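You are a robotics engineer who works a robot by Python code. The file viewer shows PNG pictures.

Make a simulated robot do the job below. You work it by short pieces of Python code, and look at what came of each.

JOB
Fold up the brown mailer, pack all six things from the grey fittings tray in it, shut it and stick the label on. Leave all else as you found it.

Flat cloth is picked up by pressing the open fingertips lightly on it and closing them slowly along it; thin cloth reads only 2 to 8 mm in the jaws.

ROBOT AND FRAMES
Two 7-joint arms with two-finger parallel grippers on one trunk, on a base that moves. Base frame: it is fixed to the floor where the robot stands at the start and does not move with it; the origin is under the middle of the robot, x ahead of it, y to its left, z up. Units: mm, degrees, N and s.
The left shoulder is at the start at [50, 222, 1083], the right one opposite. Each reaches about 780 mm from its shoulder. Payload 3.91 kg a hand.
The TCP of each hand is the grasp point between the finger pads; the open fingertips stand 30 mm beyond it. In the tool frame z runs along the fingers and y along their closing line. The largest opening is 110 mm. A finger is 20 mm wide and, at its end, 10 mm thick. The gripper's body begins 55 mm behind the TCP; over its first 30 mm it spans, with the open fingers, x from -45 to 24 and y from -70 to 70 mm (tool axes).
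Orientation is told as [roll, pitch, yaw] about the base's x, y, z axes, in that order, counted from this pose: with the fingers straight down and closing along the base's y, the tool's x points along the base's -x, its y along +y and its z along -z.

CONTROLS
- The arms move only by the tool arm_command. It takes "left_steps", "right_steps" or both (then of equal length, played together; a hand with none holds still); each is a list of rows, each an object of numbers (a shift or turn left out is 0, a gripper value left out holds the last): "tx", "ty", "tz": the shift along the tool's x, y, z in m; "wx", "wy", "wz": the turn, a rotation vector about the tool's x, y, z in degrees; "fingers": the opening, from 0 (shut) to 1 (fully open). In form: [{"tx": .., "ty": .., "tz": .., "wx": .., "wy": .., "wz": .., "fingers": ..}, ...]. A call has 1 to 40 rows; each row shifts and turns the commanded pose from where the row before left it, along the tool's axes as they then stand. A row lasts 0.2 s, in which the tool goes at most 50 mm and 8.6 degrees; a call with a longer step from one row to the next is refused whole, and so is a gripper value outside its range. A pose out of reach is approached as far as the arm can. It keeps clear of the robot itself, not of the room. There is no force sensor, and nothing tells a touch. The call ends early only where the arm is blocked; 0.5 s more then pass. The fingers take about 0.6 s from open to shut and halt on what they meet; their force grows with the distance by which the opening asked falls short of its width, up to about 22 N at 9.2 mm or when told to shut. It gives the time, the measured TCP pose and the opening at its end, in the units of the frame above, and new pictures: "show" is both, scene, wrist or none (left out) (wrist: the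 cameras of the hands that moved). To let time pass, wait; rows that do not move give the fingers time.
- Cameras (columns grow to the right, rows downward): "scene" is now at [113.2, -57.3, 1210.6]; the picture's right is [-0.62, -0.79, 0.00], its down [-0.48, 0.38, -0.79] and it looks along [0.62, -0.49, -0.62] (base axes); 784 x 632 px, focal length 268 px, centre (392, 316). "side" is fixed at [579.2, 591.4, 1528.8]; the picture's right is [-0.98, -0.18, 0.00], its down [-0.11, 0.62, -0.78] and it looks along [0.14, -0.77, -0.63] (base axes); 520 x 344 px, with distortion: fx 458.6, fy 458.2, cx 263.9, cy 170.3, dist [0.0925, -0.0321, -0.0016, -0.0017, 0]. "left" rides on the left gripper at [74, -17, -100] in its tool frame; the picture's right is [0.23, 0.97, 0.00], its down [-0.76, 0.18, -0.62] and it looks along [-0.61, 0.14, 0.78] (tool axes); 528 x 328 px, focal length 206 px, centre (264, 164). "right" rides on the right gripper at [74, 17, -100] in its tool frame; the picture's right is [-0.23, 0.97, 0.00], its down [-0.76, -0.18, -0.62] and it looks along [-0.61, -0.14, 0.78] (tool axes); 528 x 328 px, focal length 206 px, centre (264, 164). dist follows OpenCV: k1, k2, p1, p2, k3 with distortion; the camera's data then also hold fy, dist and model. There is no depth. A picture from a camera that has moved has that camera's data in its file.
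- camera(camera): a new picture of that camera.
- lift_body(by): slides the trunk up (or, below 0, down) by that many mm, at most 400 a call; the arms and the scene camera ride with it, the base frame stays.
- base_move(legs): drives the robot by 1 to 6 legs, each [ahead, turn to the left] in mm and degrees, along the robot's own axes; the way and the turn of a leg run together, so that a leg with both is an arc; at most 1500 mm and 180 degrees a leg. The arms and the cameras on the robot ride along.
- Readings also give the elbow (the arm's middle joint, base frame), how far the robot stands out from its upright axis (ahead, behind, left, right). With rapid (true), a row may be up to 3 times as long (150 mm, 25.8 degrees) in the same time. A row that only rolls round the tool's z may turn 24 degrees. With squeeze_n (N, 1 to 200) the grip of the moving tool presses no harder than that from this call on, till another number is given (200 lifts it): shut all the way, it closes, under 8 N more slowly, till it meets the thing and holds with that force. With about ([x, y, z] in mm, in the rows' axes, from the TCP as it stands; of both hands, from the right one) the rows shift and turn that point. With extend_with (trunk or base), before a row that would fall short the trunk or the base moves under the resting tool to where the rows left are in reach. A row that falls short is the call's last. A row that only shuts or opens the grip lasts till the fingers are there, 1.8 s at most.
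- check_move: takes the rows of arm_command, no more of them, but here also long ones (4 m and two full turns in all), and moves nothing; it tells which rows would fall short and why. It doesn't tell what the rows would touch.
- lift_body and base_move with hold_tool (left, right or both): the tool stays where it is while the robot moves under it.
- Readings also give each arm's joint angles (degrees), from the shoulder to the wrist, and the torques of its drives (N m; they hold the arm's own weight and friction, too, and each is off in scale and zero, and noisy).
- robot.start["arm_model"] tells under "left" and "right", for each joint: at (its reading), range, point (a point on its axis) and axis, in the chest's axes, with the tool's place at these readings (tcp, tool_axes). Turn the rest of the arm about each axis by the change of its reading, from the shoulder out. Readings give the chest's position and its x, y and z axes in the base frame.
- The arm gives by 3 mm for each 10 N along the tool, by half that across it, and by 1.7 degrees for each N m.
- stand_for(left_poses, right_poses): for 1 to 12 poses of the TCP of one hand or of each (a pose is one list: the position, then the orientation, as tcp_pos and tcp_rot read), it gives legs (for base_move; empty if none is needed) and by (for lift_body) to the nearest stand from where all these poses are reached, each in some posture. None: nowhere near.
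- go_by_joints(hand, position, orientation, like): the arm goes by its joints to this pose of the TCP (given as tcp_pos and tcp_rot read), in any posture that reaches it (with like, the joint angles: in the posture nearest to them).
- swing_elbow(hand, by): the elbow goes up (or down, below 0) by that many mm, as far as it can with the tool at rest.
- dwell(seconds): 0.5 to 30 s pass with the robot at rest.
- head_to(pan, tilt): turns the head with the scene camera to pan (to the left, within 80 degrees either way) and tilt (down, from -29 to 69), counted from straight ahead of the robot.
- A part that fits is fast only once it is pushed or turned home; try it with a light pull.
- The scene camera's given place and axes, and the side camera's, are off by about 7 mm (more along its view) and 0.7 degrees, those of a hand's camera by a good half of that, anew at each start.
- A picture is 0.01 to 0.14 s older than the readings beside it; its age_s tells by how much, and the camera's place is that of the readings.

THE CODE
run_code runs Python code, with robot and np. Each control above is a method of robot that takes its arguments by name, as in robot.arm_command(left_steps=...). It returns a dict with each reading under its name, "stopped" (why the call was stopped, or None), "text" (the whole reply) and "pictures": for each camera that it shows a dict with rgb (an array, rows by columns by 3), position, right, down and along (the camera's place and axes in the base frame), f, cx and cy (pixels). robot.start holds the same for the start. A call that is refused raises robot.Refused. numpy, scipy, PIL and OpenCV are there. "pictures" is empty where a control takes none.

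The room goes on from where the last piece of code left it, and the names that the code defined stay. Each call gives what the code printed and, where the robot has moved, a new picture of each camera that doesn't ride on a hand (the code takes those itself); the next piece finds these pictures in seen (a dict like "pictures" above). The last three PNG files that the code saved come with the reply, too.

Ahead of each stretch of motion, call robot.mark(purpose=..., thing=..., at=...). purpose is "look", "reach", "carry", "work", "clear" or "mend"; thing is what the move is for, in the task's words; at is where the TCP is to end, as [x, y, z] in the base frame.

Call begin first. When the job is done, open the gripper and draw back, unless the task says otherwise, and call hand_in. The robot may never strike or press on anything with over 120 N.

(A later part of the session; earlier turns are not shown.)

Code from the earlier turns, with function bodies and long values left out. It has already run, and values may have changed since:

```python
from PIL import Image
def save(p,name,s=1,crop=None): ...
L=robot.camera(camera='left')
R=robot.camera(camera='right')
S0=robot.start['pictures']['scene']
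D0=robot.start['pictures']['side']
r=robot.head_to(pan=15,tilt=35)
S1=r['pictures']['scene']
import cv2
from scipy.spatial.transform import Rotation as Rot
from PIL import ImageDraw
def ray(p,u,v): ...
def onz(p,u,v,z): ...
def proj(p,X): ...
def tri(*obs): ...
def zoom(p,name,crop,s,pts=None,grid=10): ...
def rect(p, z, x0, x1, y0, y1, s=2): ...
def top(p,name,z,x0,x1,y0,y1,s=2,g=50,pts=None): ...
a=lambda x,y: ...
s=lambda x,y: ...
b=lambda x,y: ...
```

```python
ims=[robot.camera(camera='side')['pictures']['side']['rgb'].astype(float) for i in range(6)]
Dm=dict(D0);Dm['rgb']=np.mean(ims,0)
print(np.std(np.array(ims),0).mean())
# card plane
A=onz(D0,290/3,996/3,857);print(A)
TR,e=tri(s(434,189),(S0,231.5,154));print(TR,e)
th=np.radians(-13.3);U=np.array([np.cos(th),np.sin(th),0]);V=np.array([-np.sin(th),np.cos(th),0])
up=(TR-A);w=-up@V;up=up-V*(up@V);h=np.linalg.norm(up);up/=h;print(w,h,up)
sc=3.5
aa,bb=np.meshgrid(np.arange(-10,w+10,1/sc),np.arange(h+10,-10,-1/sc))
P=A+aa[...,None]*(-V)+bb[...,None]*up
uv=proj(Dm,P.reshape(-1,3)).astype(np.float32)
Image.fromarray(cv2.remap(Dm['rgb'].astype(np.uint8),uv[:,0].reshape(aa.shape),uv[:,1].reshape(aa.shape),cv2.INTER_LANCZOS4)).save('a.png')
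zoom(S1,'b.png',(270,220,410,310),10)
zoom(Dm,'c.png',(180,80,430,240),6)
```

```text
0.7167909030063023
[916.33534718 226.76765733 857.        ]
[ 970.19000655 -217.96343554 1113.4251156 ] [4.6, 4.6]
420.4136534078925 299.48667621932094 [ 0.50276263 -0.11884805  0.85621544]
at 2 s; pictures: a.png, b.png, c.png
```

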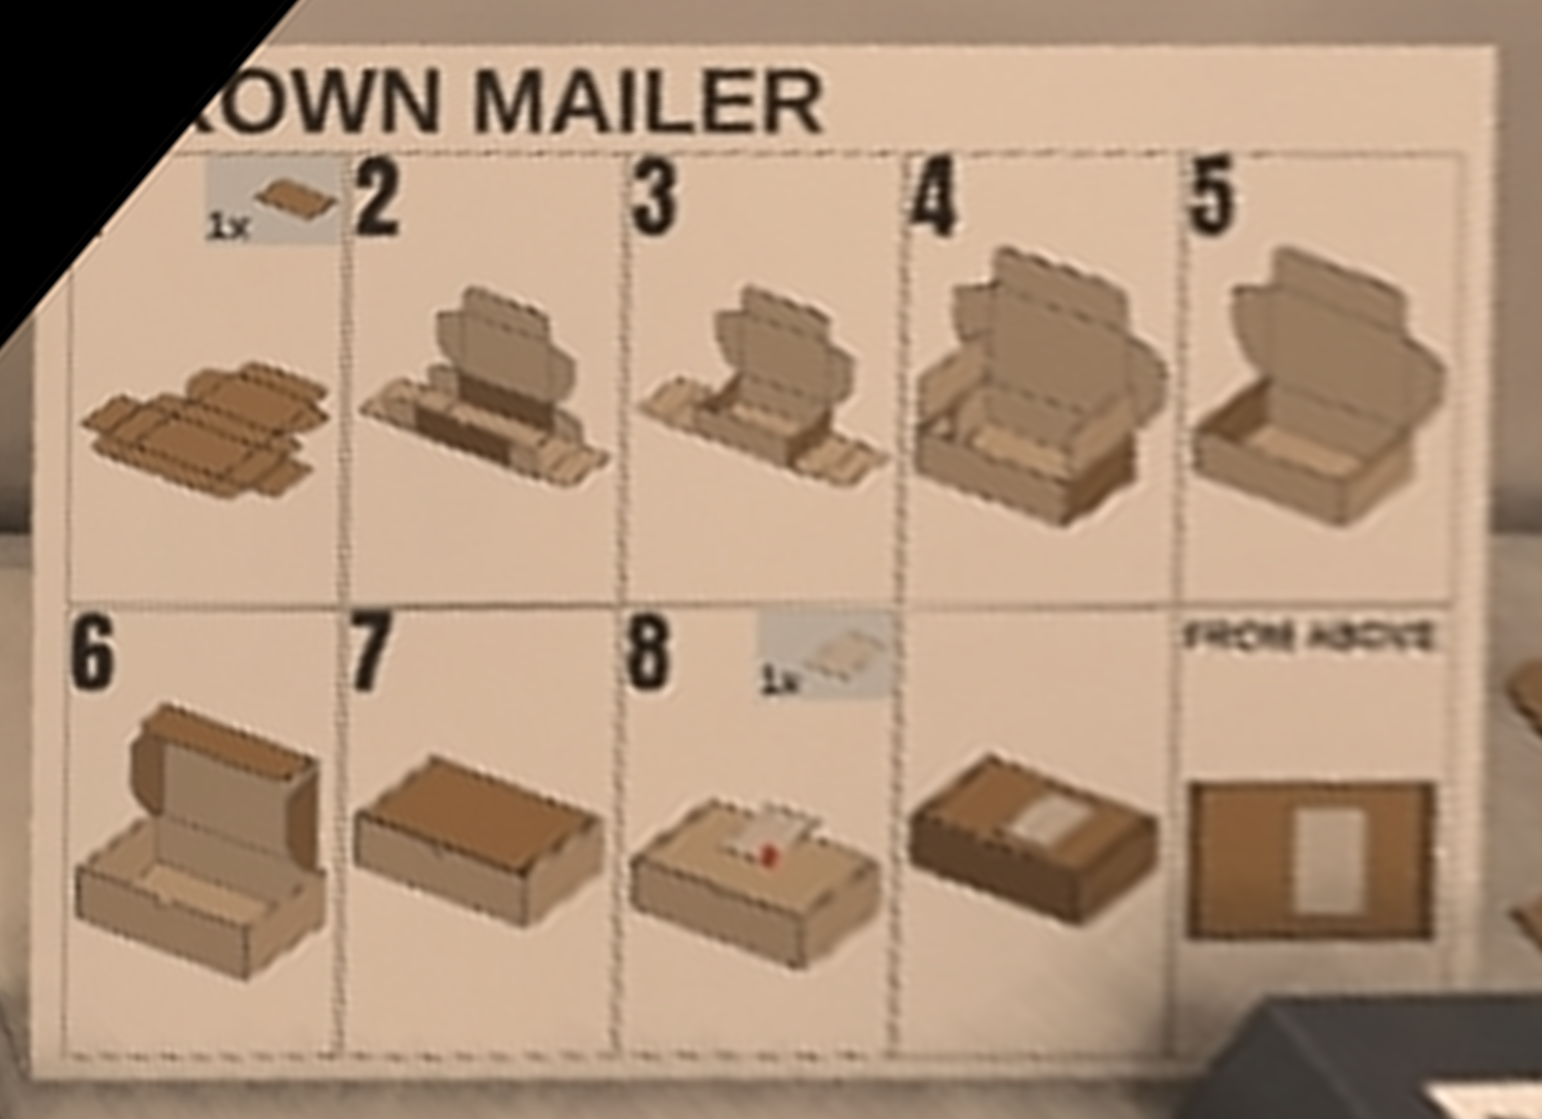

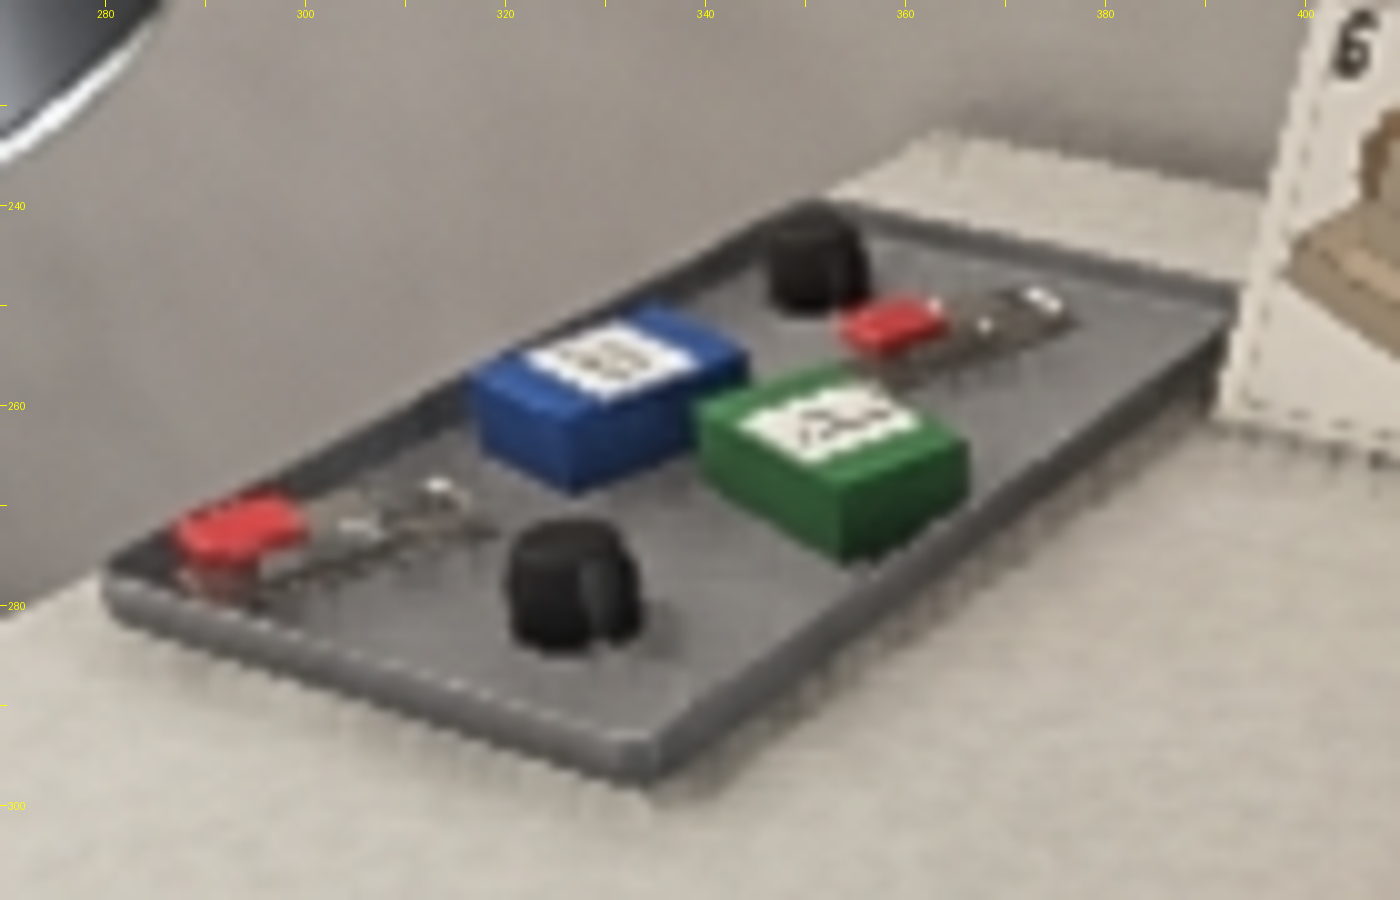

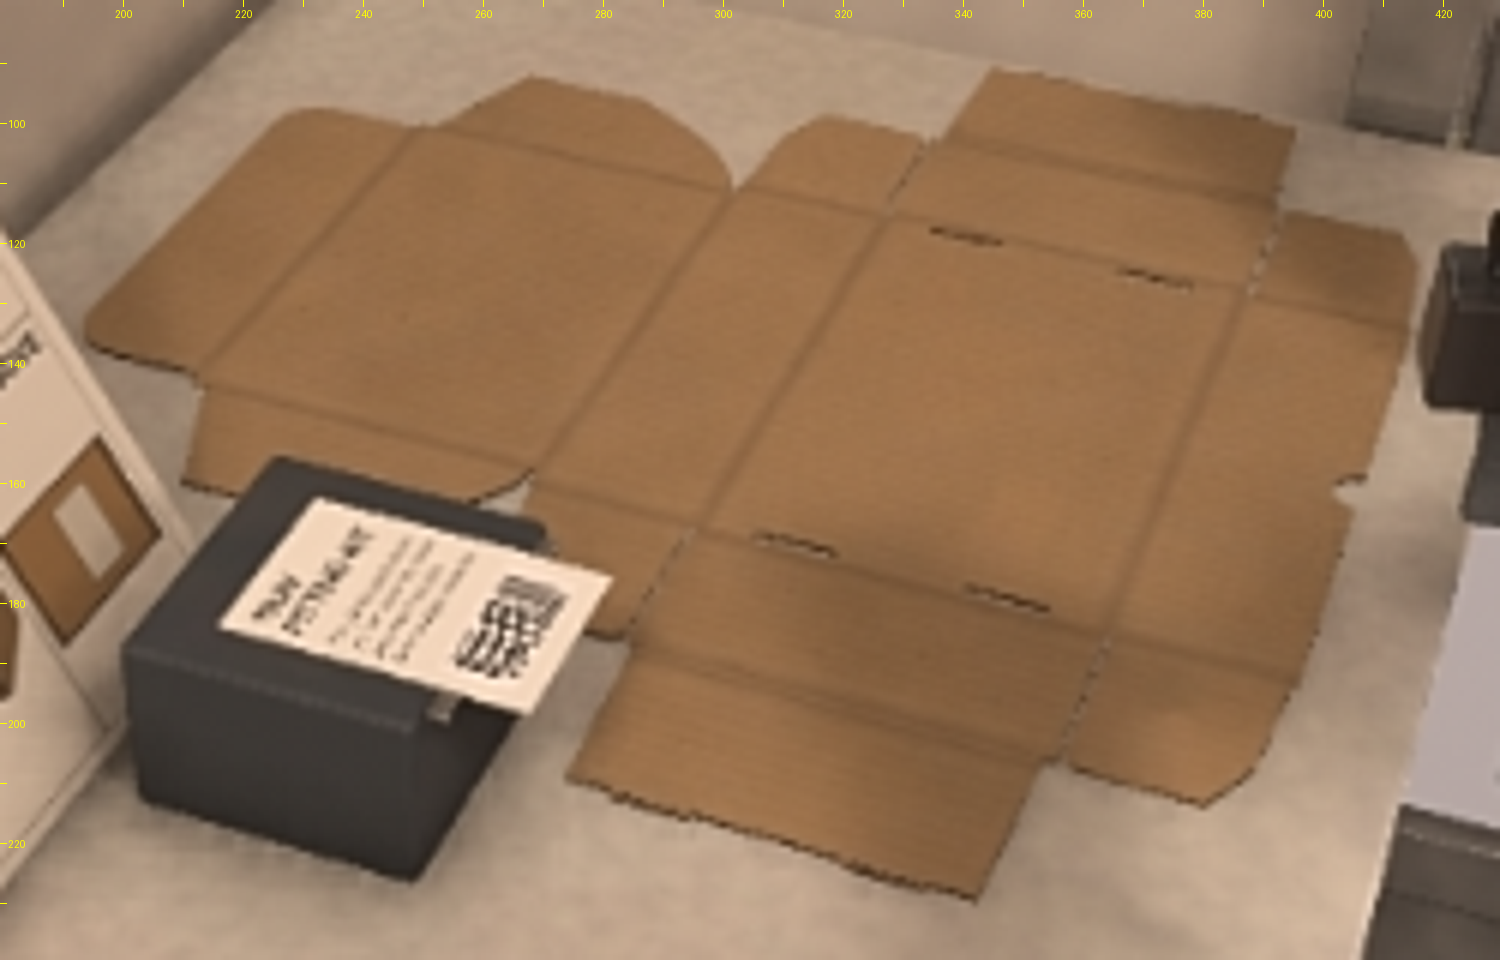

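```python
L0=L['pictures']['left'];R0=R['pictures']['right']
zoom(S0,'a.png',(245,255,505,370),6)
zoom(S1,'b.png',(480,300,784,500),5)
zoom(R0,'c.png',(110,95,480,245),4)
```

```text
at 2 s; pictures: a.png, b.png, c.png
```

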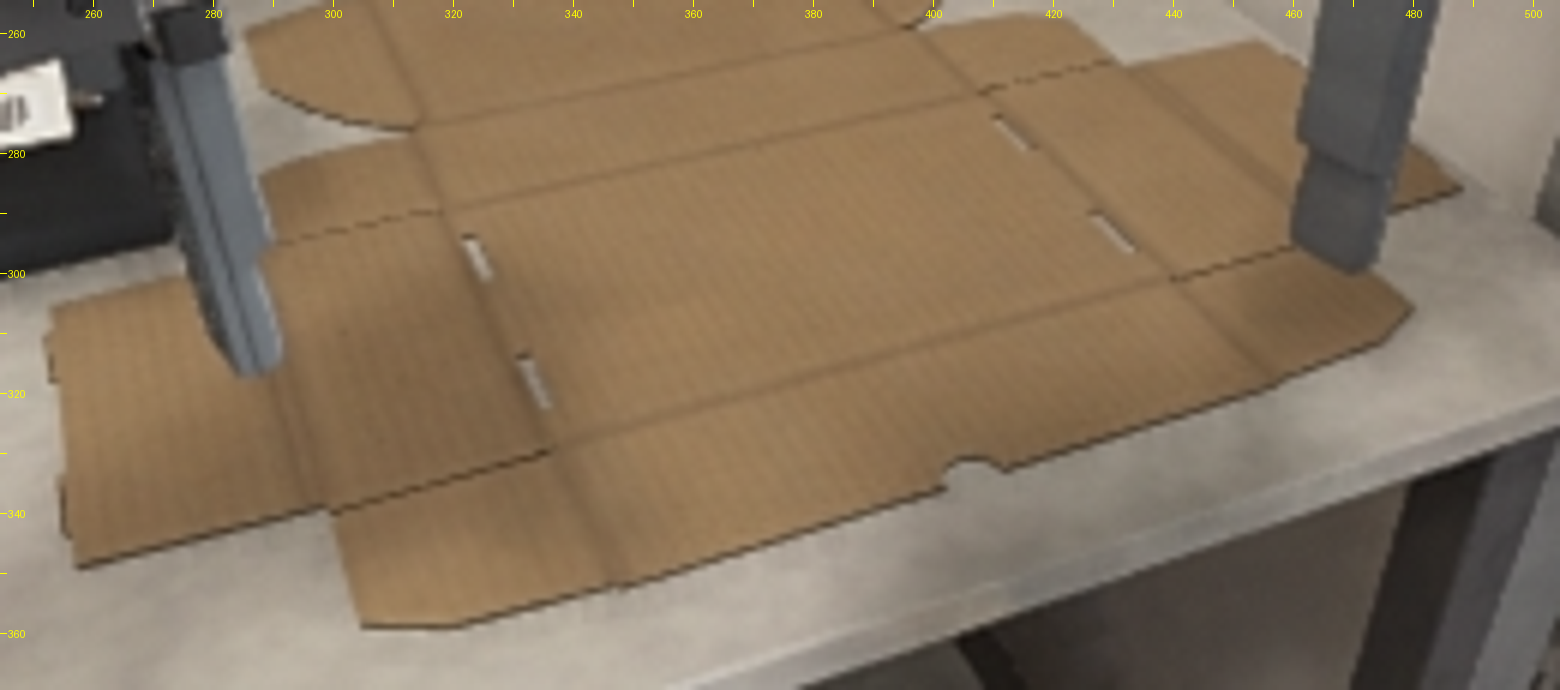

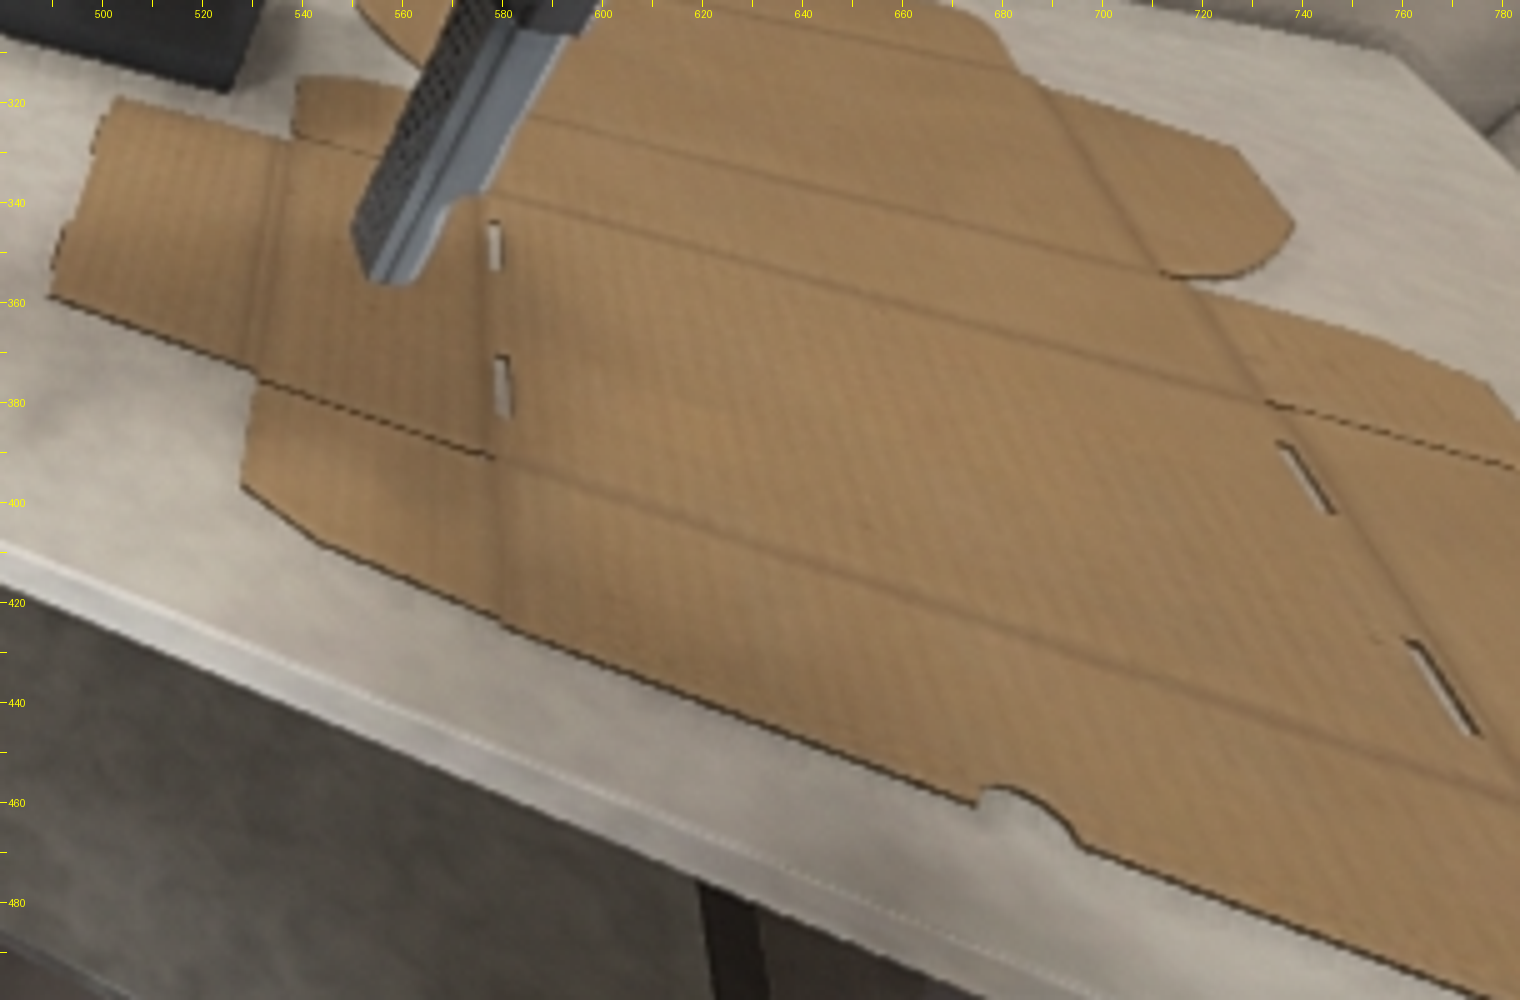

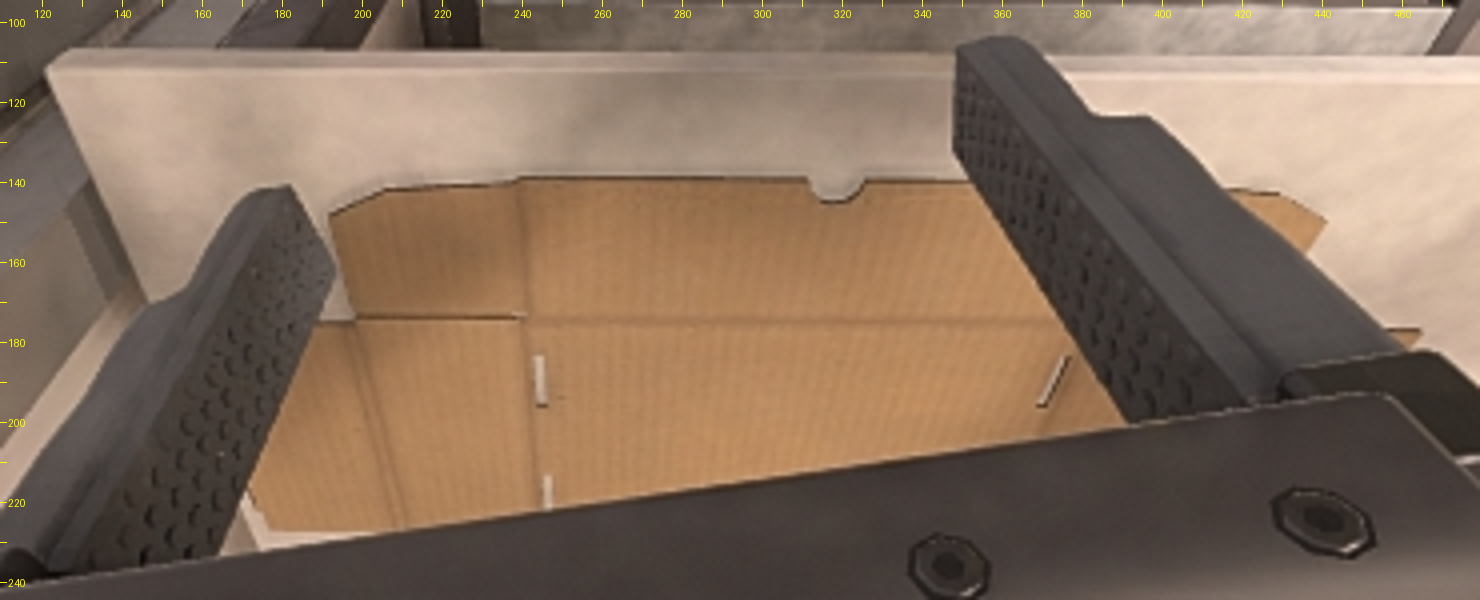

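```python
from scipy.optimize import least_squares
IMG={'S0':('scene',S0),'S1':('scene',S1),'D0':('side',Dm),'L0':('left',L0),'R0':('right',R0)}
OBS=[]
def addobs(im,crop,s,d):
    for n,(x,y) in d.items(): OBS.append((im,n,crop[0]+x/s-.5,crop[1]+y/s-.5))
addobs('S0',(245,255),6,dict(nearL=(77,566),farL=(51,305),earL1=(362,625),earL2=(461,625),notchL=(946,487),notchR=(1003,467),earR1=(1413,308),earR2=(1382,341),nearR=(1463,186),farR=(1257,41),slotLn=(536,381),slotLf=(477,257),slotRn=(1112,231),slotRf=(1013,132),cutLn=(553,449),cutRn=(1172,279),cutRf=(978,92),cutLf=(441,211)))
addobs('S1',(480,300),5,dict(nearL=(49,294),farL=(117,97),earL1=(241,484),earL2=(319,541),notchL=(976,803),notchR=(1085,846),slotLn=(503,386),slotLf=(494,245),slotRn=(1443,687),slotRf=(1307,477),cutLn=(495,457),cutRf=(1265,401),dustR1=(1237,149),dustR2=(1296,224),tabc=(1396,52),dispR=(229,94)))
addobs('S0',(220,200),4,dict(dustR1=(702,164),dustR2=(731,188),tabc=(735,92),tabn=(1234,449)))
addobs('R0',(110,95),4,dict(earR1=(330,215),earR2=(385,190),notchR=(808,179),notchL=(866,182),earL2=(1279,194),earL1=(1327,221),nearL=(1421,332),slotRn=(540,381),slotLn=(1054,381),cutRn=(526,316),tabn=(46,70)))
addobs('D0',(180,80),6,dict(nearL=(976,899),farL=(566,775),earL1=(1205,803),earL2=(1253,770),notchL=(1353,505),notchR=(1366,476),earR1=(1401,231),nearR=(1297,128),farR=(992,68),slotLn=(1007,598),slotLf=(795,545),slotRn=(1156,279),slotRf=(966,236),dustR1=(530,75),dustR2=(645,100)))
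addobs('D0',(0,0),3,dict(tabc=(716,207)))
addobs('L0',(0,0),2,dict(earL1=(389,204),earL2=(352,165),nearL=(461,307),notchL=(50,20),tabl=(1035,430)))
addobs('S1',(0,0),2,dict(tabl=(455,610)))
CAL={c:np.zeros(6) for c in('scene','side','left','right')}
def cor(p,c,x=None):
    x=CAL[c] if x is None else x
    M=np.stack([p['right'],p['down'],p['along']],1).astype(float);u_,_,vt=np.linalg.svd(M);M=u_@vt
    q=dict(p);q['position']=np.array(p['position'])+M@x[:3];M2=M@Rot.from_rotvec(np.radians(x[3:6])).as_matrix()
    q['right'],q['down'],q['along']=M2.T;return q
FIX={}
def BA(flat,verbose=True):
    cams=list(CAL);names=sorted({o[1] for o in OBS}-set(FIX));ims=list(IMG)
    X0=[]
    for n in names:
        oo=[(IMG[o[0]][1],o[2],o[3]) for o in OBS if o[1]==n]
        X0.append(onz(*oo[0],857) if (n in flat or len(oo)<2) else tri(*oo)[0])
    x0=np.r_[np.concatenate([CAL[c] for c in cams]),857,np.zeros(6*len(ims)),np.ravel(X0)]
    def f(x,show=False):
        C={c:x[6*i:6*i+6] for i,c in enumerate(cams)};z=x[24];E=x[25:25+6*len(ims)].reshape(-1,6);P=dict(zip(names,x[25+6*len(ims):].reshape(-1,3)));P.update(FIX)
        Q={k:cor(IMG[k][1],IMG[k][0],C[IMG[k][0]]+E[i]) for i,k in enumerate(ims)};r=[]
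        for im,n,u,v in OBS:
            e=proj(Q[im],P[n])[0]-(u,v);r+=list(e/.5)
            if show and np.abs(e).max()>1:print(im,n,e.round(1))
        for c in cams:
            k=1 if c in('scene','side') else .55
            r+=list(C[c]/(k*np.array([4,4,7,.5,.5,.5])))
        r+=list((E/np.array([.8,.8,.8,.08,.08,.08])).ravel())
        for n in flat:
            if n in names:r.append((P[n][2]-z+flat[n])/.5)
        return (P,z) if show else np.array(r)
    o=least_squares(f,x0,loss='soft_l1',f_scale=2)
    for i,c in enumerate(cams):CAL[c]=o.x[6*i:6*i+6]
    P,z=f(o.x,True);cov=np.linalg.pinv(o.jac.T@o.jac)
    print('z',z,np.sqrt(cov[24,24]),{c:CAL[c].round(2) for c in cams});return P,z
np.set_printoptions(suppress=True,precision=2,linewidth=150)
flat={o[1]:(2 if o[1].startswith(('tab','disp')) else 0) for o in OBS}
P,z=BA(flat)
for n in P:print(n,P[n].round(1),'uv',round(P[n]@U,1),round(P[n]@V,1))
```

```text
S1 earL2 [1.2 0.6]
L0 earL2 [0.8 1.1]
z 856.1978452006105 2.8797905120015654 {'scene': array([  5.2 ,  -1.48, -19.  ,  -0.57,   0.49,  -0.43]), 'side': array([ 1.37, -3.27, -4.48,  0.11,  0.18,  0.14]), 'left': array([ 0.89,  0.5 ,  1.89,  0.  ,  0.24, -0.03]), 'right': array([-0.52, -2.6 ,  2.  ,  0.1 ,  0.12,  0.08])}
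cutLf [ 653.  -259.1  856.2] uv 695.1 -101.9
cutLn [ 492.6 -223.2  856.2] uv 530.8 -103.9
cutRf [ 595.2 -503.7  856.2] uv 695.1 -353.2
cutRn [ 433.7 -466.5  856.2] uv 529.4 -354.2
dispR [ 699.7 -164.5  854.2] uv 718.8 0.9
dustR1 [ 776.5 -603.9  856.1] uv 894.6 -409.1
dustR2 [ 718.5 -589.3  856.4] uv 834.8 -408.2
earL1 [ 458.1 -136.7  856.1] uv 477.3 -27.6
earL2 [ 439.1 -159.6  856.1] uv 464.1 -54.3
earR1 [ 364.3 -527.4  856.2] uv 475.8 -429.4
earR2 [ 358.1 -501.   856.1] uv 463.8 -405.2
farL [ 680.5 -111.6  856.2] uv 687.9 48.0
farR [ 551.7 -649.2  856.2] uv 686.3 -504.9
nearL [534.9 -76.5 856. ] uv 538.1 48.6
nearR [ 406.2 -616.3  856.2] uv 537.1 -506.3
notchL [ 396.7 -317.6  856.2] uv 459.1 -217.8
notchR [ 390.9 -339.4  856.2] uv 458.5 -240.4
slotLf [ 612.6 -255.   856.3] uv 654.9 -107.3
slotLn [ 529.2 -235.9  856.3] uv 569.3 -107.8
slotRf [ 557.2 -492.2  856.3] uv 655.5 -350.8
slotRn [ 473.  -472.   856.3] uv 568.9 -350.5
tabc [ 898.  -743.5  854.2] uv 1044.9 -517.0
tabl [558.8 555.3 854.2] uv 416.1 669.0
tabn [ 284.8 -599.4  854.1] uv 415.1 -517.8
at 2 s; pictures: none, as the robot has not moved
```

```python
th=np.radians(-13.3);U=np.array([np.cos(th),np.sin(th),0]);V=np.array([-np.sin(th),np.cos(th),0]);Z=np.array([0,0,1.])
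print('blank dir',np.degrees(np.arctan2(*(P['cutRn']-P['cutLn'])[[1,0]]))+90, np.degrees(np.arctan2(*(P['nearR']-P['nearL'])[[1,0]]))+90,'table',np.degrees(np.arctan2(*(P['tabn']-P['tabl'])[[1,0]]))+90)
TM=np.stack([U,V,Z],1)
def W(*q): return TM@np.array(q[0] if len(q)==1 else q,float)
def T(X): return TM.T@np.array(X,float)
cS0=cor(S0,'scene');cD=cor(Dm,'side');cS1=cor(S1,'scene')
def vline(o1,o2):
    a1,d1=ray(*o1);a2,d2=ray(*o2);t=np.linalg.solve(np.stack([d1[:2],-d2[:2]],1),(a2-a1)[:2]);return T(a1+t[0]*d1)
print('corner',vline((cS0,422,150),(cD,242,40)))
print('pillar',vline((cS0,502,285),(cD,406,90)))
zoom(S0,'a.png',(400,0,784,500),3,grid=20)
AM=robot.start['arm_model']
def fk(h,q):
    m=AM[h];Rr=np.eye(3);t=np.zeros(3);pts=[];axs=[]
    for i in range(7):
        p=np.array(m['point'][i]);ax=np.array(m['axis'][i]);ax=ax/np.linalg.norm(ax)
        pts.append(Rr@p+t);axs.append(Rr@ax)
        Ri=Rot.from_rotvec(ax*np.radians(q[i]-m['at'][i])).as_matrix()
        t=Rr@(p-Ri@p)+t;Rr=Rr@Ri
    return Rr@np.array(m['tcp'])+t,Rr@np.array(m['tool_axes']).T,np.array(pts),np.array(axs)
for h in AM:
    p,Rr,pts,_=fk(h,AM[h]['at']);print(h,np.linalg.norm(pts[3]-pts[1]),np.linalg.norm(pts[5]-pts[3]),np.linalg.norm(p-pts[5]))
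    print(fk(h,[0,0,0,0,0,0,0])[:3])
```

```text
blank dir -13.62503786204448 -13.412339405304081 table -13.348720252265394
corner [1063.64 -589.69 1093.15]
pillar [ 517.92 -532.17  862.3 ]
left 298.2381766306923 288.61179809564265 190.00002631578766
(array([  50.15,  222.2 , -775.48]), array([[-1., -0.,  0.],
       [-0.,  1.,  0.],
       [-0.,  0., -1.]]), array([[  50.  ,  157.8 ,    0.  ],
       [  50.  ,  222.2 ,    0.  ],
       [  50.01,  222.22,  -89.28],
       [  70.06,  222.17, -297.56],
       [  49.99,  222.22, -389.66],
       [  50.03,  222.17, -585.48],
       [  50.12,  222.17, -640.48]]))
right 298.2829696781229 288.6622593966866 190.0
(array([  49.97, -222.31, -775.57]), array([[-1., -0., -0.],
       [-0.,  1., -0.],
       [ 0., -0., -1.]]), array([[  50.  , -157.8 ,    0.  ],
       [  50.  , -222.2 ,    0.  ],
       [  49.96, -222.22,  -89.28],
       [  70.04, -222.23, -297.61],
       [  50.01, -222.26, -389.7 ],
       [  49.99, -222.29, -585.57],
       [  49.99, -222.29, -640.57]]))
at 2 s; pictures: a.png
```

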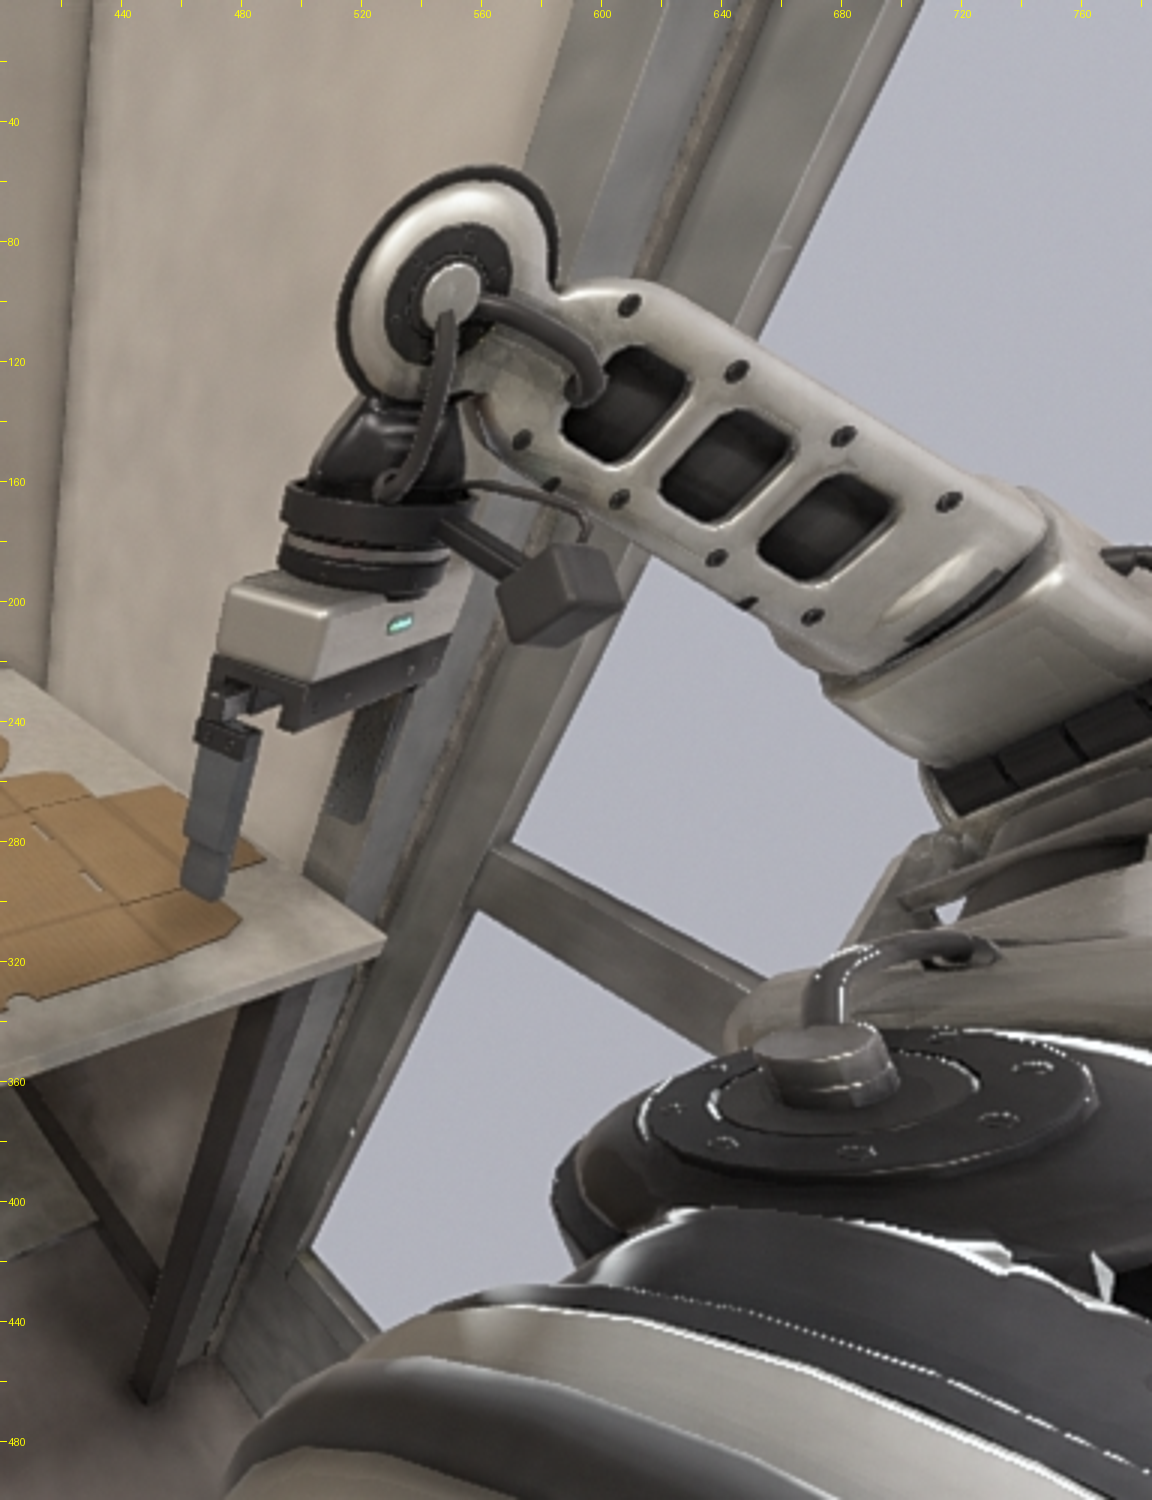

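```python
print('blue leg foot',T(onz(cS1,280,548,0)),'table leg',T(onz(cS1,310,465,0)))
for zz in(750,800,850):print('blue corner',zz,T(onz(cS1,207,384,zz)),T(onz(cS1,60,482,zz)),T(onz(cS1,160,354,zz)))
print('bin',T(onz(cS1,250,369,0)))
dz=lambda x,y:(cD,180+x/6-.5,80+y/6-.5)
print('disp base',T(onz(*dz(415,882),854)),T(onz(*dz(140,802),854)))
b0=onz(*dz(415,882),854);o,d=ray(*dz(412,722));t=((b0-o)[:2]@d[:2])/(d[:2]@d[:2]);print('disp top',T(o+t*d))
zt=(o+t*d)[2]
for q in[(122,650),(275,456),(545,520),(218,625),(315,497),(613,577),(530,714)]:print(q,T(onz(*dz(*q),zt)))
print('label',T(tri(dz(613,577),(cS0,220+150/4-.5,200+306/4-.5))[0]))
print('card',T(onz(cD,290/3-.5,996/3-.5,854)))
for n,q in dict(trayNR=(333,297),trayNL=(280,281),cyl1=(327,282),cyl2=(351,249),green=(353,269),blue=(330,261)).items():print(n,T(onz(cS1,*q,858)))
```

```text
blue leg foot [189.69 518.99   0.  ] table leg [457.82 621.63   0.  ]
blue corner 750 [271.3  590.59 750.  ] [ 34.24 604.86 750.  ] [274.21 785.42 750.  ]
blue corner 800 [254.61 533.2  800.  ] [ 42.37 545.97 800.  ] [257.22 707.63 800.  ]
blue corner 850 [237.92 475.81 850.  ] [ 50.5  487.09 850.  ] [240.23 629.85 850.  ]
bin [ 717.93 1334.17    0.  ]
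disp base [715.77 115.57 854.  ] [821.09 118.28 854.  ]
disp top [715.31 115.34 928.02]
(122, 650) [819.28 121.31 928.02]
(275, 456) [821.59   4.82 928.02]
(545, 520) [716.48   0.53 928.02]
(218, 625) [795.95  97.25 928.02]
(315, 497) [797.33  20.93 928.02]
(613, 577) [682.6   20.57 928.02]
(530, 714) [681.59  96.63 928.02]
label [683.02  20.09 928.87]
card [844.07 425.21 854.  ]
trayNR [569.25 456.42 858.  ]
trayNL [565.21 643.35 858.  ]
cyl1 [625.97 522.53 858.  ]
cyl2 [864.09 606.9  858.  ]
green [732.01 506.35 858.  ]
blue [744.35 606.56 858.  ]
at 2 s; pictures: none, as the robot has not moved
```

```python
from scipy.spatial.transform import Slerp
from scipy.interpolate import PchipInterpolator
ZT=854.0
R00=np.diag([-1.,1,-1])
def rot2R(rpy): return Rot.from_euler('xyz',rpy,degrees=True).as_matrix()@R00
def R2rot(Rm): return Rot.from_matrix(Rm@R00.T).as_euler('xyz',degrees=True)
def nrm(a): a=np.array(a,float);return a/np.linalg.norm(a)
def ori(d,x):
    d=nrm(d);x=np.array(x,float);x=nrm(x-d*(x@d));return np.stack([x,np.cross(d,x),d],1)
def RA(ax,deg): return Rot.from_rotvec(nrm(ax)*np.radians(deg)).as_matrix()
def ang(A,B): return np.degrees(np.linalg.norm(Rot.from_matrix(A.T@B).as_rotvec()))
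ST={k:v for k,v in r.items() if k!='pictures'}
# all poses below in the table frame (u,v,z); position = fingertip centre (30 mm beyond the TCP)
def meas(h):
    Rm=TM.T@rot2R(ST[h+'_tcp_rot']);return T(ST[h+'_tcp_pos'])+30*Rm[:,2],Rm
CMD={h:meas(h)+(110.,) for h in('left','right')}
def chest(): return T(ST['chest position']),TM.T@np.array(ST['chest axes'],float).T
def chest_h():
    p=T(ST['chest position']);return p,TM.T@RA(Z,ST['robot x, y, heading'][2])
def fkT(h,q,ch=None):
    c,C=ch or chest_h();p,Rm,pts,ax=fk(h,q);Rm=C@Rm
    return c+C@p+30*Rm[:,2],Rm,c+pts@C.T,ax@C.T
def ik(h,p,Rm,q0,ch=None,w=0.02,it=60):
    q=np.array(q0,float);lo,hi=np.array(AM[h]['range']).T
    for i in range(it):
        pp,RR,pts,ax=fkT(h,q,ch);e=np.r_[p-pp,200*Rot.from_matrix(Rm@RR.T).as_rotvec()]
        if np.linalg.norm(e)<.05:break
        J=np.concatenate([np.cross(ax,pp-pts),200*ax],1).T
        m=np.minimum(q-lo,hi-q);Wt=np.clip(m/15,.02,1)
        dq=np.degrees(Wt*(J.T@np.linalg.solve((J*Wt)@J.T+25*np.eye(6),e)))
        dq*=min(1,15/np.abs(dq).max());q=np.clip(q+dq,lo,hi)
    return q,np.linalg.norm(e)
def postures(h,p,Rm,ch=None,n=40):
    lo,hi=np.array(AM[h]['range']).T;rs=np.random.RandomState(0);out=[]
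    for i in range(n):
        q,e=ik(h,p,Rm,lo+(hi-lo)*rs.uniform(.15,.85,7),ch)
        if e<.5:out.append((round(np.minimum(q-lo,hi-q).min()),q.round(0),fkT(h,q,ch)[2][3].round(0)))
    return sorted(out,key=lambda a:-a[0])
def handpts(h,p,Rm,g):
    # spheres (centre, radius, name)
    S=[];o=p-30*Rm[:,2]
    for sy in(-1,1):
        for z in(25,10,-10,-30,-50):
            for x in(-5,5):S.append(([x,sy*(g/2+5),z],5,'finger'))
    for y in np.linspace(-60,60,7):
        for x in(-35,-10,14):
            for z in(-65,-85,-100):S.append(([x,y,z],10,'body'))
    S+=[([0,0,-130],46,'flange'),([0,0,-190],56,'wrist'),([83,-19 if h=='left' else 19,-112],28,'cam')]
    return np.array([o+Rm@np.array(a) for a,_,_ in S]),np.array([a[1] for a in S],float),[a[2] for a in S]
def armpts(h,q,ch=None):
    pts=fkT(h,q,ch)[2];S=[pts[1]+(pts[3]-pts[1])*t for t in(.3,.5,.75)]+[pts[3]]+[pts[3]+(pts[5]-pts[3])*t for t in(.2,.4,.6,.8)]
    return np.array(S),np.array([55,55,55,64,52,46,44,42.]),['upper']*3+['elbow']+['fore']*4
BOX={'table':([415,-517,ZT-25],[1045,669,ZT]),'wall':([-900,-900,0],[1100,-565,3000]),'pillar':([440,-900,0],[530,-530,3000]),'disp':([715,0,ZT],[822,120,930]),'label':([682,20,926],[800,97,931]),'back':([1063,-900,0],[1200,900,3000]),'blue':([-600,480,0],[250,1100,850])}
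def clear(C,Rr,Nn,skip=()):
    out={}
    for k,(a,b) in BOX.items():
        if k in skip:continue
        d=np.linalg.norm(np.maximum(np.maximum(np.array(a)-C,C-np.array(b)),0),axis=1)-Rr
        for i in range(len(d)):
            key=(k,Nn[i]);out[key]=min(out.get(key,1e9),d[i])
    # card: leaning plane
    A=np.array([844,0,ZT]);up=nrm([.517,0,.856]);nn=np.array([-up[2],0,up[0]]);D=C-A
    l=np.stack([D@up,C[:,1],D@nn],1);d=np.linalg.norm(np.maximum(np.maximum(np.array([0,3,-3])-l,l-np.array([300,426,0])),0),axis=1)-Rr
    i=d.argmin();out[('card',Nn[i])]=d[i]
    return out
def path(h,wps,dt=.2):
    # wps: list of (duration, tip, R, opening); flowing curve through them, from the commanded pose
    p0,R0_,g0=CMD[h];ts=[0];Ps=[p0];Rs=[R0_];gs=[g0]
    for w in wps:
        ts.append(ts[-1]+w[0]);Ps.append(Ps[-1] if w[1] is None else np.array(w[1],float));Rs.append(Rs[-1] if w[2] is None else w[2]);gs.append(gs[-1] if len(w)<4 or w[3] is None else w[3])
    ts=np.array(ts,float);n=int(np.ceil(ts[-1]/dt-1e-6));t=np.arange(1,n+1)*ts[-1]/n
    from scipy.interpolate import CubicHermiteSpline
    def sp(Y):
        Y=np.array(Y,float);d=PchipInterpolator(ts,Y,axis=0).derivative()(ts);d[0]*=.3;d[-1]*=.15
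        if len(ts)==2:d*=1.5
        return CubicHermiteSpline(ts,Y,d,axis=0)(t)
    qs=Rot.from_matrix(np.array(Rs)).as_quat()
    for i in range(1,len(qs)):
        if qs[i]@qs[i-1]<0:qs[i]*=-1
    return list(zip(sp(Ps),Rot.from_quat(sp(qs)).as_matrix(),np.interp(t,ts,gs)))
def rows(h,tr,start=None):
    p,Rm,g=start or CMD[h];out=[]
    for p1,R1,g1 in tr:
        d=Rm.T@((p1-30*R1[:,2])-(p-30*Rm[:,2]))/1000;w=np.degrees(Rot.from_matrix(Rm.T@R1).as_rotvec())
        out.append(dict(tx=float(d[0]),ty=float(d[1]),tz=float(d[2]),wx=float(w[0]),wy=float(w[1]),wz=float(w[2]),fingers=float(np.clip(g1/110,0,1))));p,Rm=p1,R1
    return out
def pad(trs):
    n=max(len(t) for t in trs.values());return {h:list(t)+[t[-1]]*(n-len(t)) for h,t in trs.items()}
def sim(left=None,right=None,thr=25,chk=True,ch=None):
    trs=pad({h:t for h,t in(('left',left),('right',right)) if t});n=len(next(iter(trs.values())))
    q={h:np.array(ST[h+'_joint angles']) for h in CMD};worst={};hh=(1e9,)
    for i in range(n):
        G={}
        for h in CMD:
            p,Rm,g=trs[h][i] if h in trs else CMD[h]
            if h in trs:
                q[h],e=ik(h,p,Rm,q[h],ch)
                if e>2:worst[(h,'IK')]=(round(e),i)
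            a=handpts(h,p,Rm,g);b=armpts(h,q[h],ch);G[h]=(np.r_[a[0],b[0]],np.r_[a[1],b[1]],a[2]+b[2])
            if h in trs:
                for k,d in clear(*G[h]).items():
                    if d<thr and d<worst.get((h,)+k,(1e9,))[0]:worst[(h,)+k]=(round(d,1),i)
        D=np.linalg.norm(G['left'][0][:,None]-G['right'][0][None],axis=2)-G['left'][1][:,None]-G['right'][1][None]
        a,b=np.unravel_index(D.argmin(),D.shape)
        if D[a,b]<hh[0]:hh=(round(D[a,b],1),G['left'][2][a],G['right'][2][b],i)
    print('n',n,'near',worst,'hands',hh)
    for h in trs:
        rw=rows(h,trs[h]);print(h,'q',q[h].round(0),'elbow',fkT(h,q[h],ch)[2][3].round(0),'max step',round(max(1000*np.linalg.norm([a['tx'],a['ty'],a['tz']]) for a in rw)),round(max(np.linalg.norm([a['wx'],a['wy'],a['wz']]) for a in rw),1))
    if chk:
        try: print(robot.check_move(**{h+'_steps':rows(h,t)[:40] for h,t in trs.items()})['text'])
        except Exception as e: print('check',e)
PIC={}
def upd(r,show=True):
    global ST
    ST={**ST,**{k:v for k,v in r.items() if k!='pictures'}}
    for k,p in r.get('pictures',{}).items():PIC[k]=p
    if r.get('stopped'):print('STOPPED',r['stopped'])
    if show:stat()
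def stat():
    for h in CMD:
        p,Rm=meas(h);print(h,'tip',p.round(1),'off',(p-CMD[h][0]).round(1),'rot',np.degrees(Rot.from_matrix(Rm@CMD[h][1].T).as_rotvec()).round(1),'g',ST[h+'_grip_width'],'q',np.round(ST[h+'_joint angles']),'elb',T(ST[h+'_elbow']).round(0),'tq',ST[h+'_joint torques'])
    print('t',ST['clock'],'chest',T(ST['chest position']).round(0))
def go(left=None,right=None,show=True,**kw):
    trs=pad({h:t for h,t in(('left',left),('right',right)) if t});n=len(next(iter(trs.values())))
    for i in range(0,n,40):
        r=robot.arm_command(**{h+'_steps':rows(h,t[i:i+40]) for h,t in trs.items()},**kw)
        for h,t in trs.items():CMD[h]=t[i:i+40][-1]
        upd(r,False)
        if r.get('stopped'):print(r['text']);break
    if show:stat()
    return r
def mark(purpose,thing,p,Rm=None):
    if isinstance(p,list) and len(p) and isinstance(p[-1],tuple):p,Rm=p[-1][:2]
    q=np.array(p,float)-(30*Rm[:,2] if Rm is not None else 0);robot.mark(purpose=purpose,thing=thing,at=[round(float(a),1) for a in W(q)])
def cam(c,n=1):
    ps=[robot.camera(camera=c)['pictures'][c] for i in range(n)];p=dict(ps[-1]);p['rgb']=np.mean([a['rgb'] for a in ps],0).astype(np.uint8);return p
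def ct(p,c):
    q=cor(p,c)
    for k in('position','right','down','along'):q[k]=T(q[k])
    return q
stat()
ch=(np.array([70,0,1183.]),np.eye(3))
Rv=ori([0,0,-1],[-1,0,0])
for nme,h,p,Rm in[('drag0','right',[550,-228,856],Rv),('lever','right',[375,-228,840],Rv),('hold','right',[430,-228,856],RA([0,1,0],-38)@Rv),('L0','left',[590,-110,860],ori([0,-.9,-.43],[0,0,1])),('L1','left',[500,-115,910],ori([-.4,-.8,-.4],[0,0,1]))]:
    print(nme);[print('  ',a) for a in postures(h,np.array(p,float),Rm,ch,25)[:6]]
```

```text
left tip [ 402.2   40.9 1005. ] off [0. 0. 0.] rot [0. 0. 0.] g 110.1 q [108.   4. -85.  82. 107. -99.  80.] elb [ 271.  296. 1177.] tq [13.71, 1.15, 5.16, -1.0, 0.07, -0.09, 0.03]
right tip [ 365.4 -315.1 1006.3] off [0. 0. 0.] rot [0. 0. 0.] g 110.1 q [  47.   94.  -17.  122.  -71.  113. -147.] elb [ 172. -496. 1105.] tq [4.3, 5.9, 4.04, -1.14, 0.06, -0.01, 0.0]
t 1.6 chest [  -0.   -0. 1083.]
drag0
   (38, array([  80.,   45.,  -96.,   90.,  -97.,   77., -134.]), array([ 342., -417., 1143.]))
   (31, array([  71.,   45.,  -83.,   90., -103.,   84., -135.]), array([ 335., -417., 1112.]))
   (29, array([ 68.,  44., -79.,  90.,  75., -86.,  45.]), array([ 332., -416., 1103.]))
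   (15, array([  51.,   38.,  -52.,   90., -120.,  100., -141.]), array([ 317., -394., 1038.]))
   (15, array([  50.,   38.,  -51.,   90., -121.,  100., -141.]), array([ 316., -392., 1036.]))
   (7, array([  42.,   31.,  -37.,   90.,   48., -108.,   32.]), array([ 307., -364., 1000.]))
lever
   (14, array([ 67.,  64., -93., 130.,  67., -79.,  68.]), array([ 254., -482., 1124.]))
   (14, array([  64.,   64.,  -89.,  130., -114.,   80., -112.]), array([ 251., -482., 1118.]))
   (14, array([  25.,   56.,  -46.,  130., -123.,   98., -122.]), array([ 209., -462., 1029.]))
   (12, array([  19.,   52.,  -37.,  130., -126.,  103., -125.]), array([ 198., -449., 1006.]))
   (11, array([  18.,   51.,  -36.,  130.,   54., -104.,   54.]), array([ 196., -447., 1003.]))
   (3, array([  10.,   42.,  -25.,  130., -133.,  112., -133.]), array([ 178., -415.,  963.]))
hold
   (3, array([-19., -14.,   7., 141.,  -2., -83., -16.]), array([  47., -152.,  903.]))
   (3, array([  9.,  63., -47., 141.,  11., -75.,  69.]), array([ 157., -481., 1040.]))
   (3, array([-18., -17.,   9., 141.,  -2., -83., -19.]), array([  50., -138.,  906.]))
   (3, array([-20.,   6.,  -1., 141.,   2., -83.,   5.]), array([  39., -251.,  897.]))
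   (3, array([-16.,  35., -14., 141.,   8., -81.,  35.]), array([  72., -388.,  940.]))
   (3, array([-19.,  -9.,   5., 141.,  -1., -84., -11.]), array([  43., -176.,  899.]))
L0
   (35, array([  69.,   12., -101.,   54.,  -20.,   40.,  -98.]), array([ 395.,  264., 1075.]))
   (35, array([ 65.,  12., -92.,  54., -33.,  42., -91.]), array([ 387.,  266., 1057.]))
   (34, array([ 55.,  11., -71.,  54., -59.,  49., -82.]), array([ 367.,  260., 1020.]))
   (33, array([ 54.,  10., -67.,  54., -63.,  50., -81.]), array([ 363.,  257., 1013.]))
   (32, array([ 51.,   9., -61.,  54., -70.,  53., -79.]), array([ 357.,  251., 1004.]))
   (31, array([ 49.,   8., -55.,  54., -75.,  55., -78.]), array([351., 245., 996.]))
L1
   (35, array([ 73.,  12., -98.,  59., -27.,  61., -98.]), array([ 401.,  262., 1093.]))
   (34, array([ 62.,  11., -76.,  59., -51.,  69., -89.]), array([ 382.,  260., 1046.]))
   (31, array([ 54.,   8., -60.,  59., -67.,  76., -84.]), array([ 366.,  246., 1016.]))
   (29, array([ 51.,   6., -52.,  59., -74.,  80., -83.]), array([ 358.,  236., 1003.]))
   (28, array([ 50.,   5., -50.,  59., -77.,  81., -82.]), array([ 355.,  232., 1000.]))
   (27, array([ 48.,   4., -46.,  59., -80.,  83., -82.]), array([351., 226., 994.]))
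at 2 s; pictures: none, as the robot has not moved
```

```python
robot.mark(purpose="reach",thing="brown mailer",at=[400,-150,1115])
r=robot.base_move(legs=[[0,31],[92,0],[0,-54]]);upd(r,False)
r=robot.lift_body(by=80);upd(r,False)
r=robot.head_to(pan=-12,tilt=48);upd(r,False);print(r['text'])
for h in CMD:CMD[h]=meas(h)+(110.,)
stat()
```

```text
clock: 9.7
left_tcp_pos: [420.7, -166.3, 1115.3]
left_tcp_rot: [0.1, 0.1, -24.5]
left_grip_width: 110.1
left_joint angles: [108.0, 4.2, -84.7, 82.3, 107.1, -98.7, 80.3]
left_joint torques: [13.55, 1.67, 5.48, -1.54, 0.11, -0.09, 0.06]
left_elbow: [472.9, 113.5, 1258.0]
right_tcp_pos: [173.3, -425.6, 1115.0]
right_tcp_rot: [0.1, 0.0, -24.5]
right_grip_width: 110.1
right_joint angles: [45.7, 93.8, -16.4, 121.5, -71.2, 113.1, -146.6]
right_joint torques: [4.15, 6.03, 4.15, -1.23, 0.06, 0.02, 0.01]
right_elbow: [-89.2, -447.5, 1186.6]
trunk travel left (down, up): [-405.0, 77.0]
robot x, y, heading: [79.2, 49.4, -24.2]
stands out: [445.0, 293.0, 293.0, 583.0]
chest position: [79.6, 48.2, 1162.8]
chest axes: [[0.9097, -0.4152, 0.0], [0.4152, 0.9097, 0.0], [0.0, 0.0, 1.0]]
head pan, tilt: [-12.0, 47.9]
left tip [ 447.6  -65.  1085.3] off [0. 0. 0.] rot [0. 0. 0.] g 110.1 q [108.   4. -85.  82. 107. -99.  80.] elb [ 434.  219. 1258.] tq [13.55, 1.67, 5.48, -1.54, 0.11, -0.09, 0.06]
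right tip [ 266.6 -374.3 1085. ] off [0. 0. 0.] rot [0. 0. 0.] g 110.1 q [  46.   94.  -16.  122.  -71.  113. -147.] elb [  16. -456. 1187.] tq [4.15, 6.03, 4.15, -1.23, 0.06, 0.02, 0.01]
t 9.7 chest [  66.   65. 1163.]
at 10 s; pictures: scene, side
```

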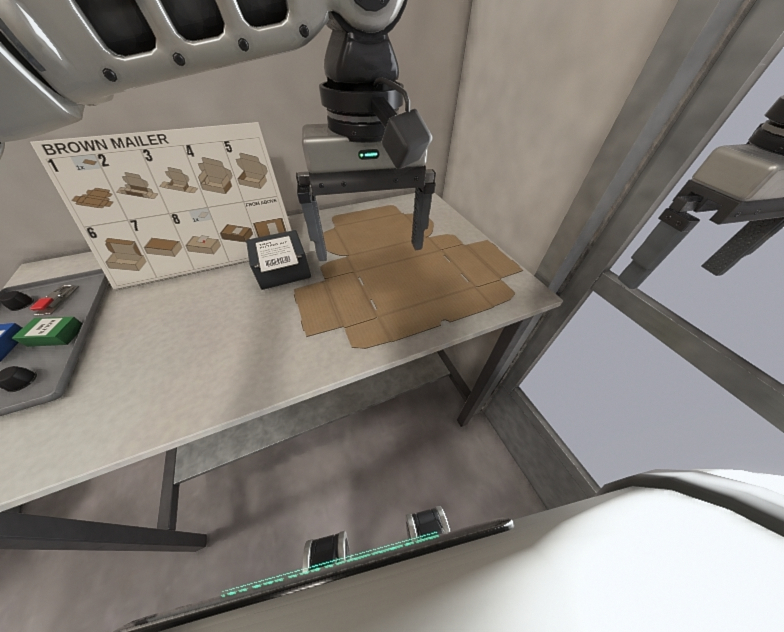

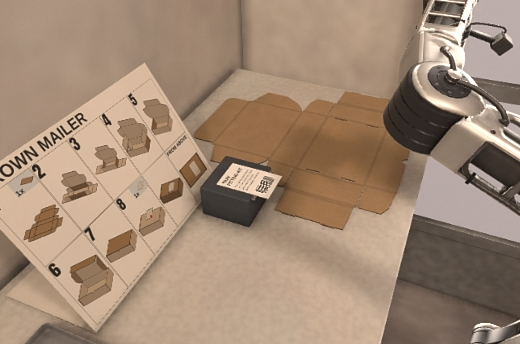

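```python
def chest_h(): return chest()
S2=cam('scene',3);L1=cam('left',2);R1=cam('right',2)
Rv=ori([0,0,-1],[-1,0,0])
RL0=ori([0,-.88,-.47],[0,0,1])
tr=path('right',[(2.4,[552,-228,915],Rv,70)])
tl=path('left',[(1.2,[520,-10,1040],ori([0,-.35,-.94],[-.6,-.8,0]),60),(1.6,[580,30,960],RL0,0)])
sim(tl,tr)
```

```text
n 14 near {} hands (np.float64(179.9), 'finger', 'body', 10)
left q [ 66.  49. -75.  92. 125. -44. 119.] elbow [ 391.  442. 1082.] max step 22 13.9
right q [  62.   26.  -47.   76. -123.  110. -156.] elbow [ 294. -324. 1047.] max step 40 1.2
every row is in reach
at 10 s; pictures: scene, side
```

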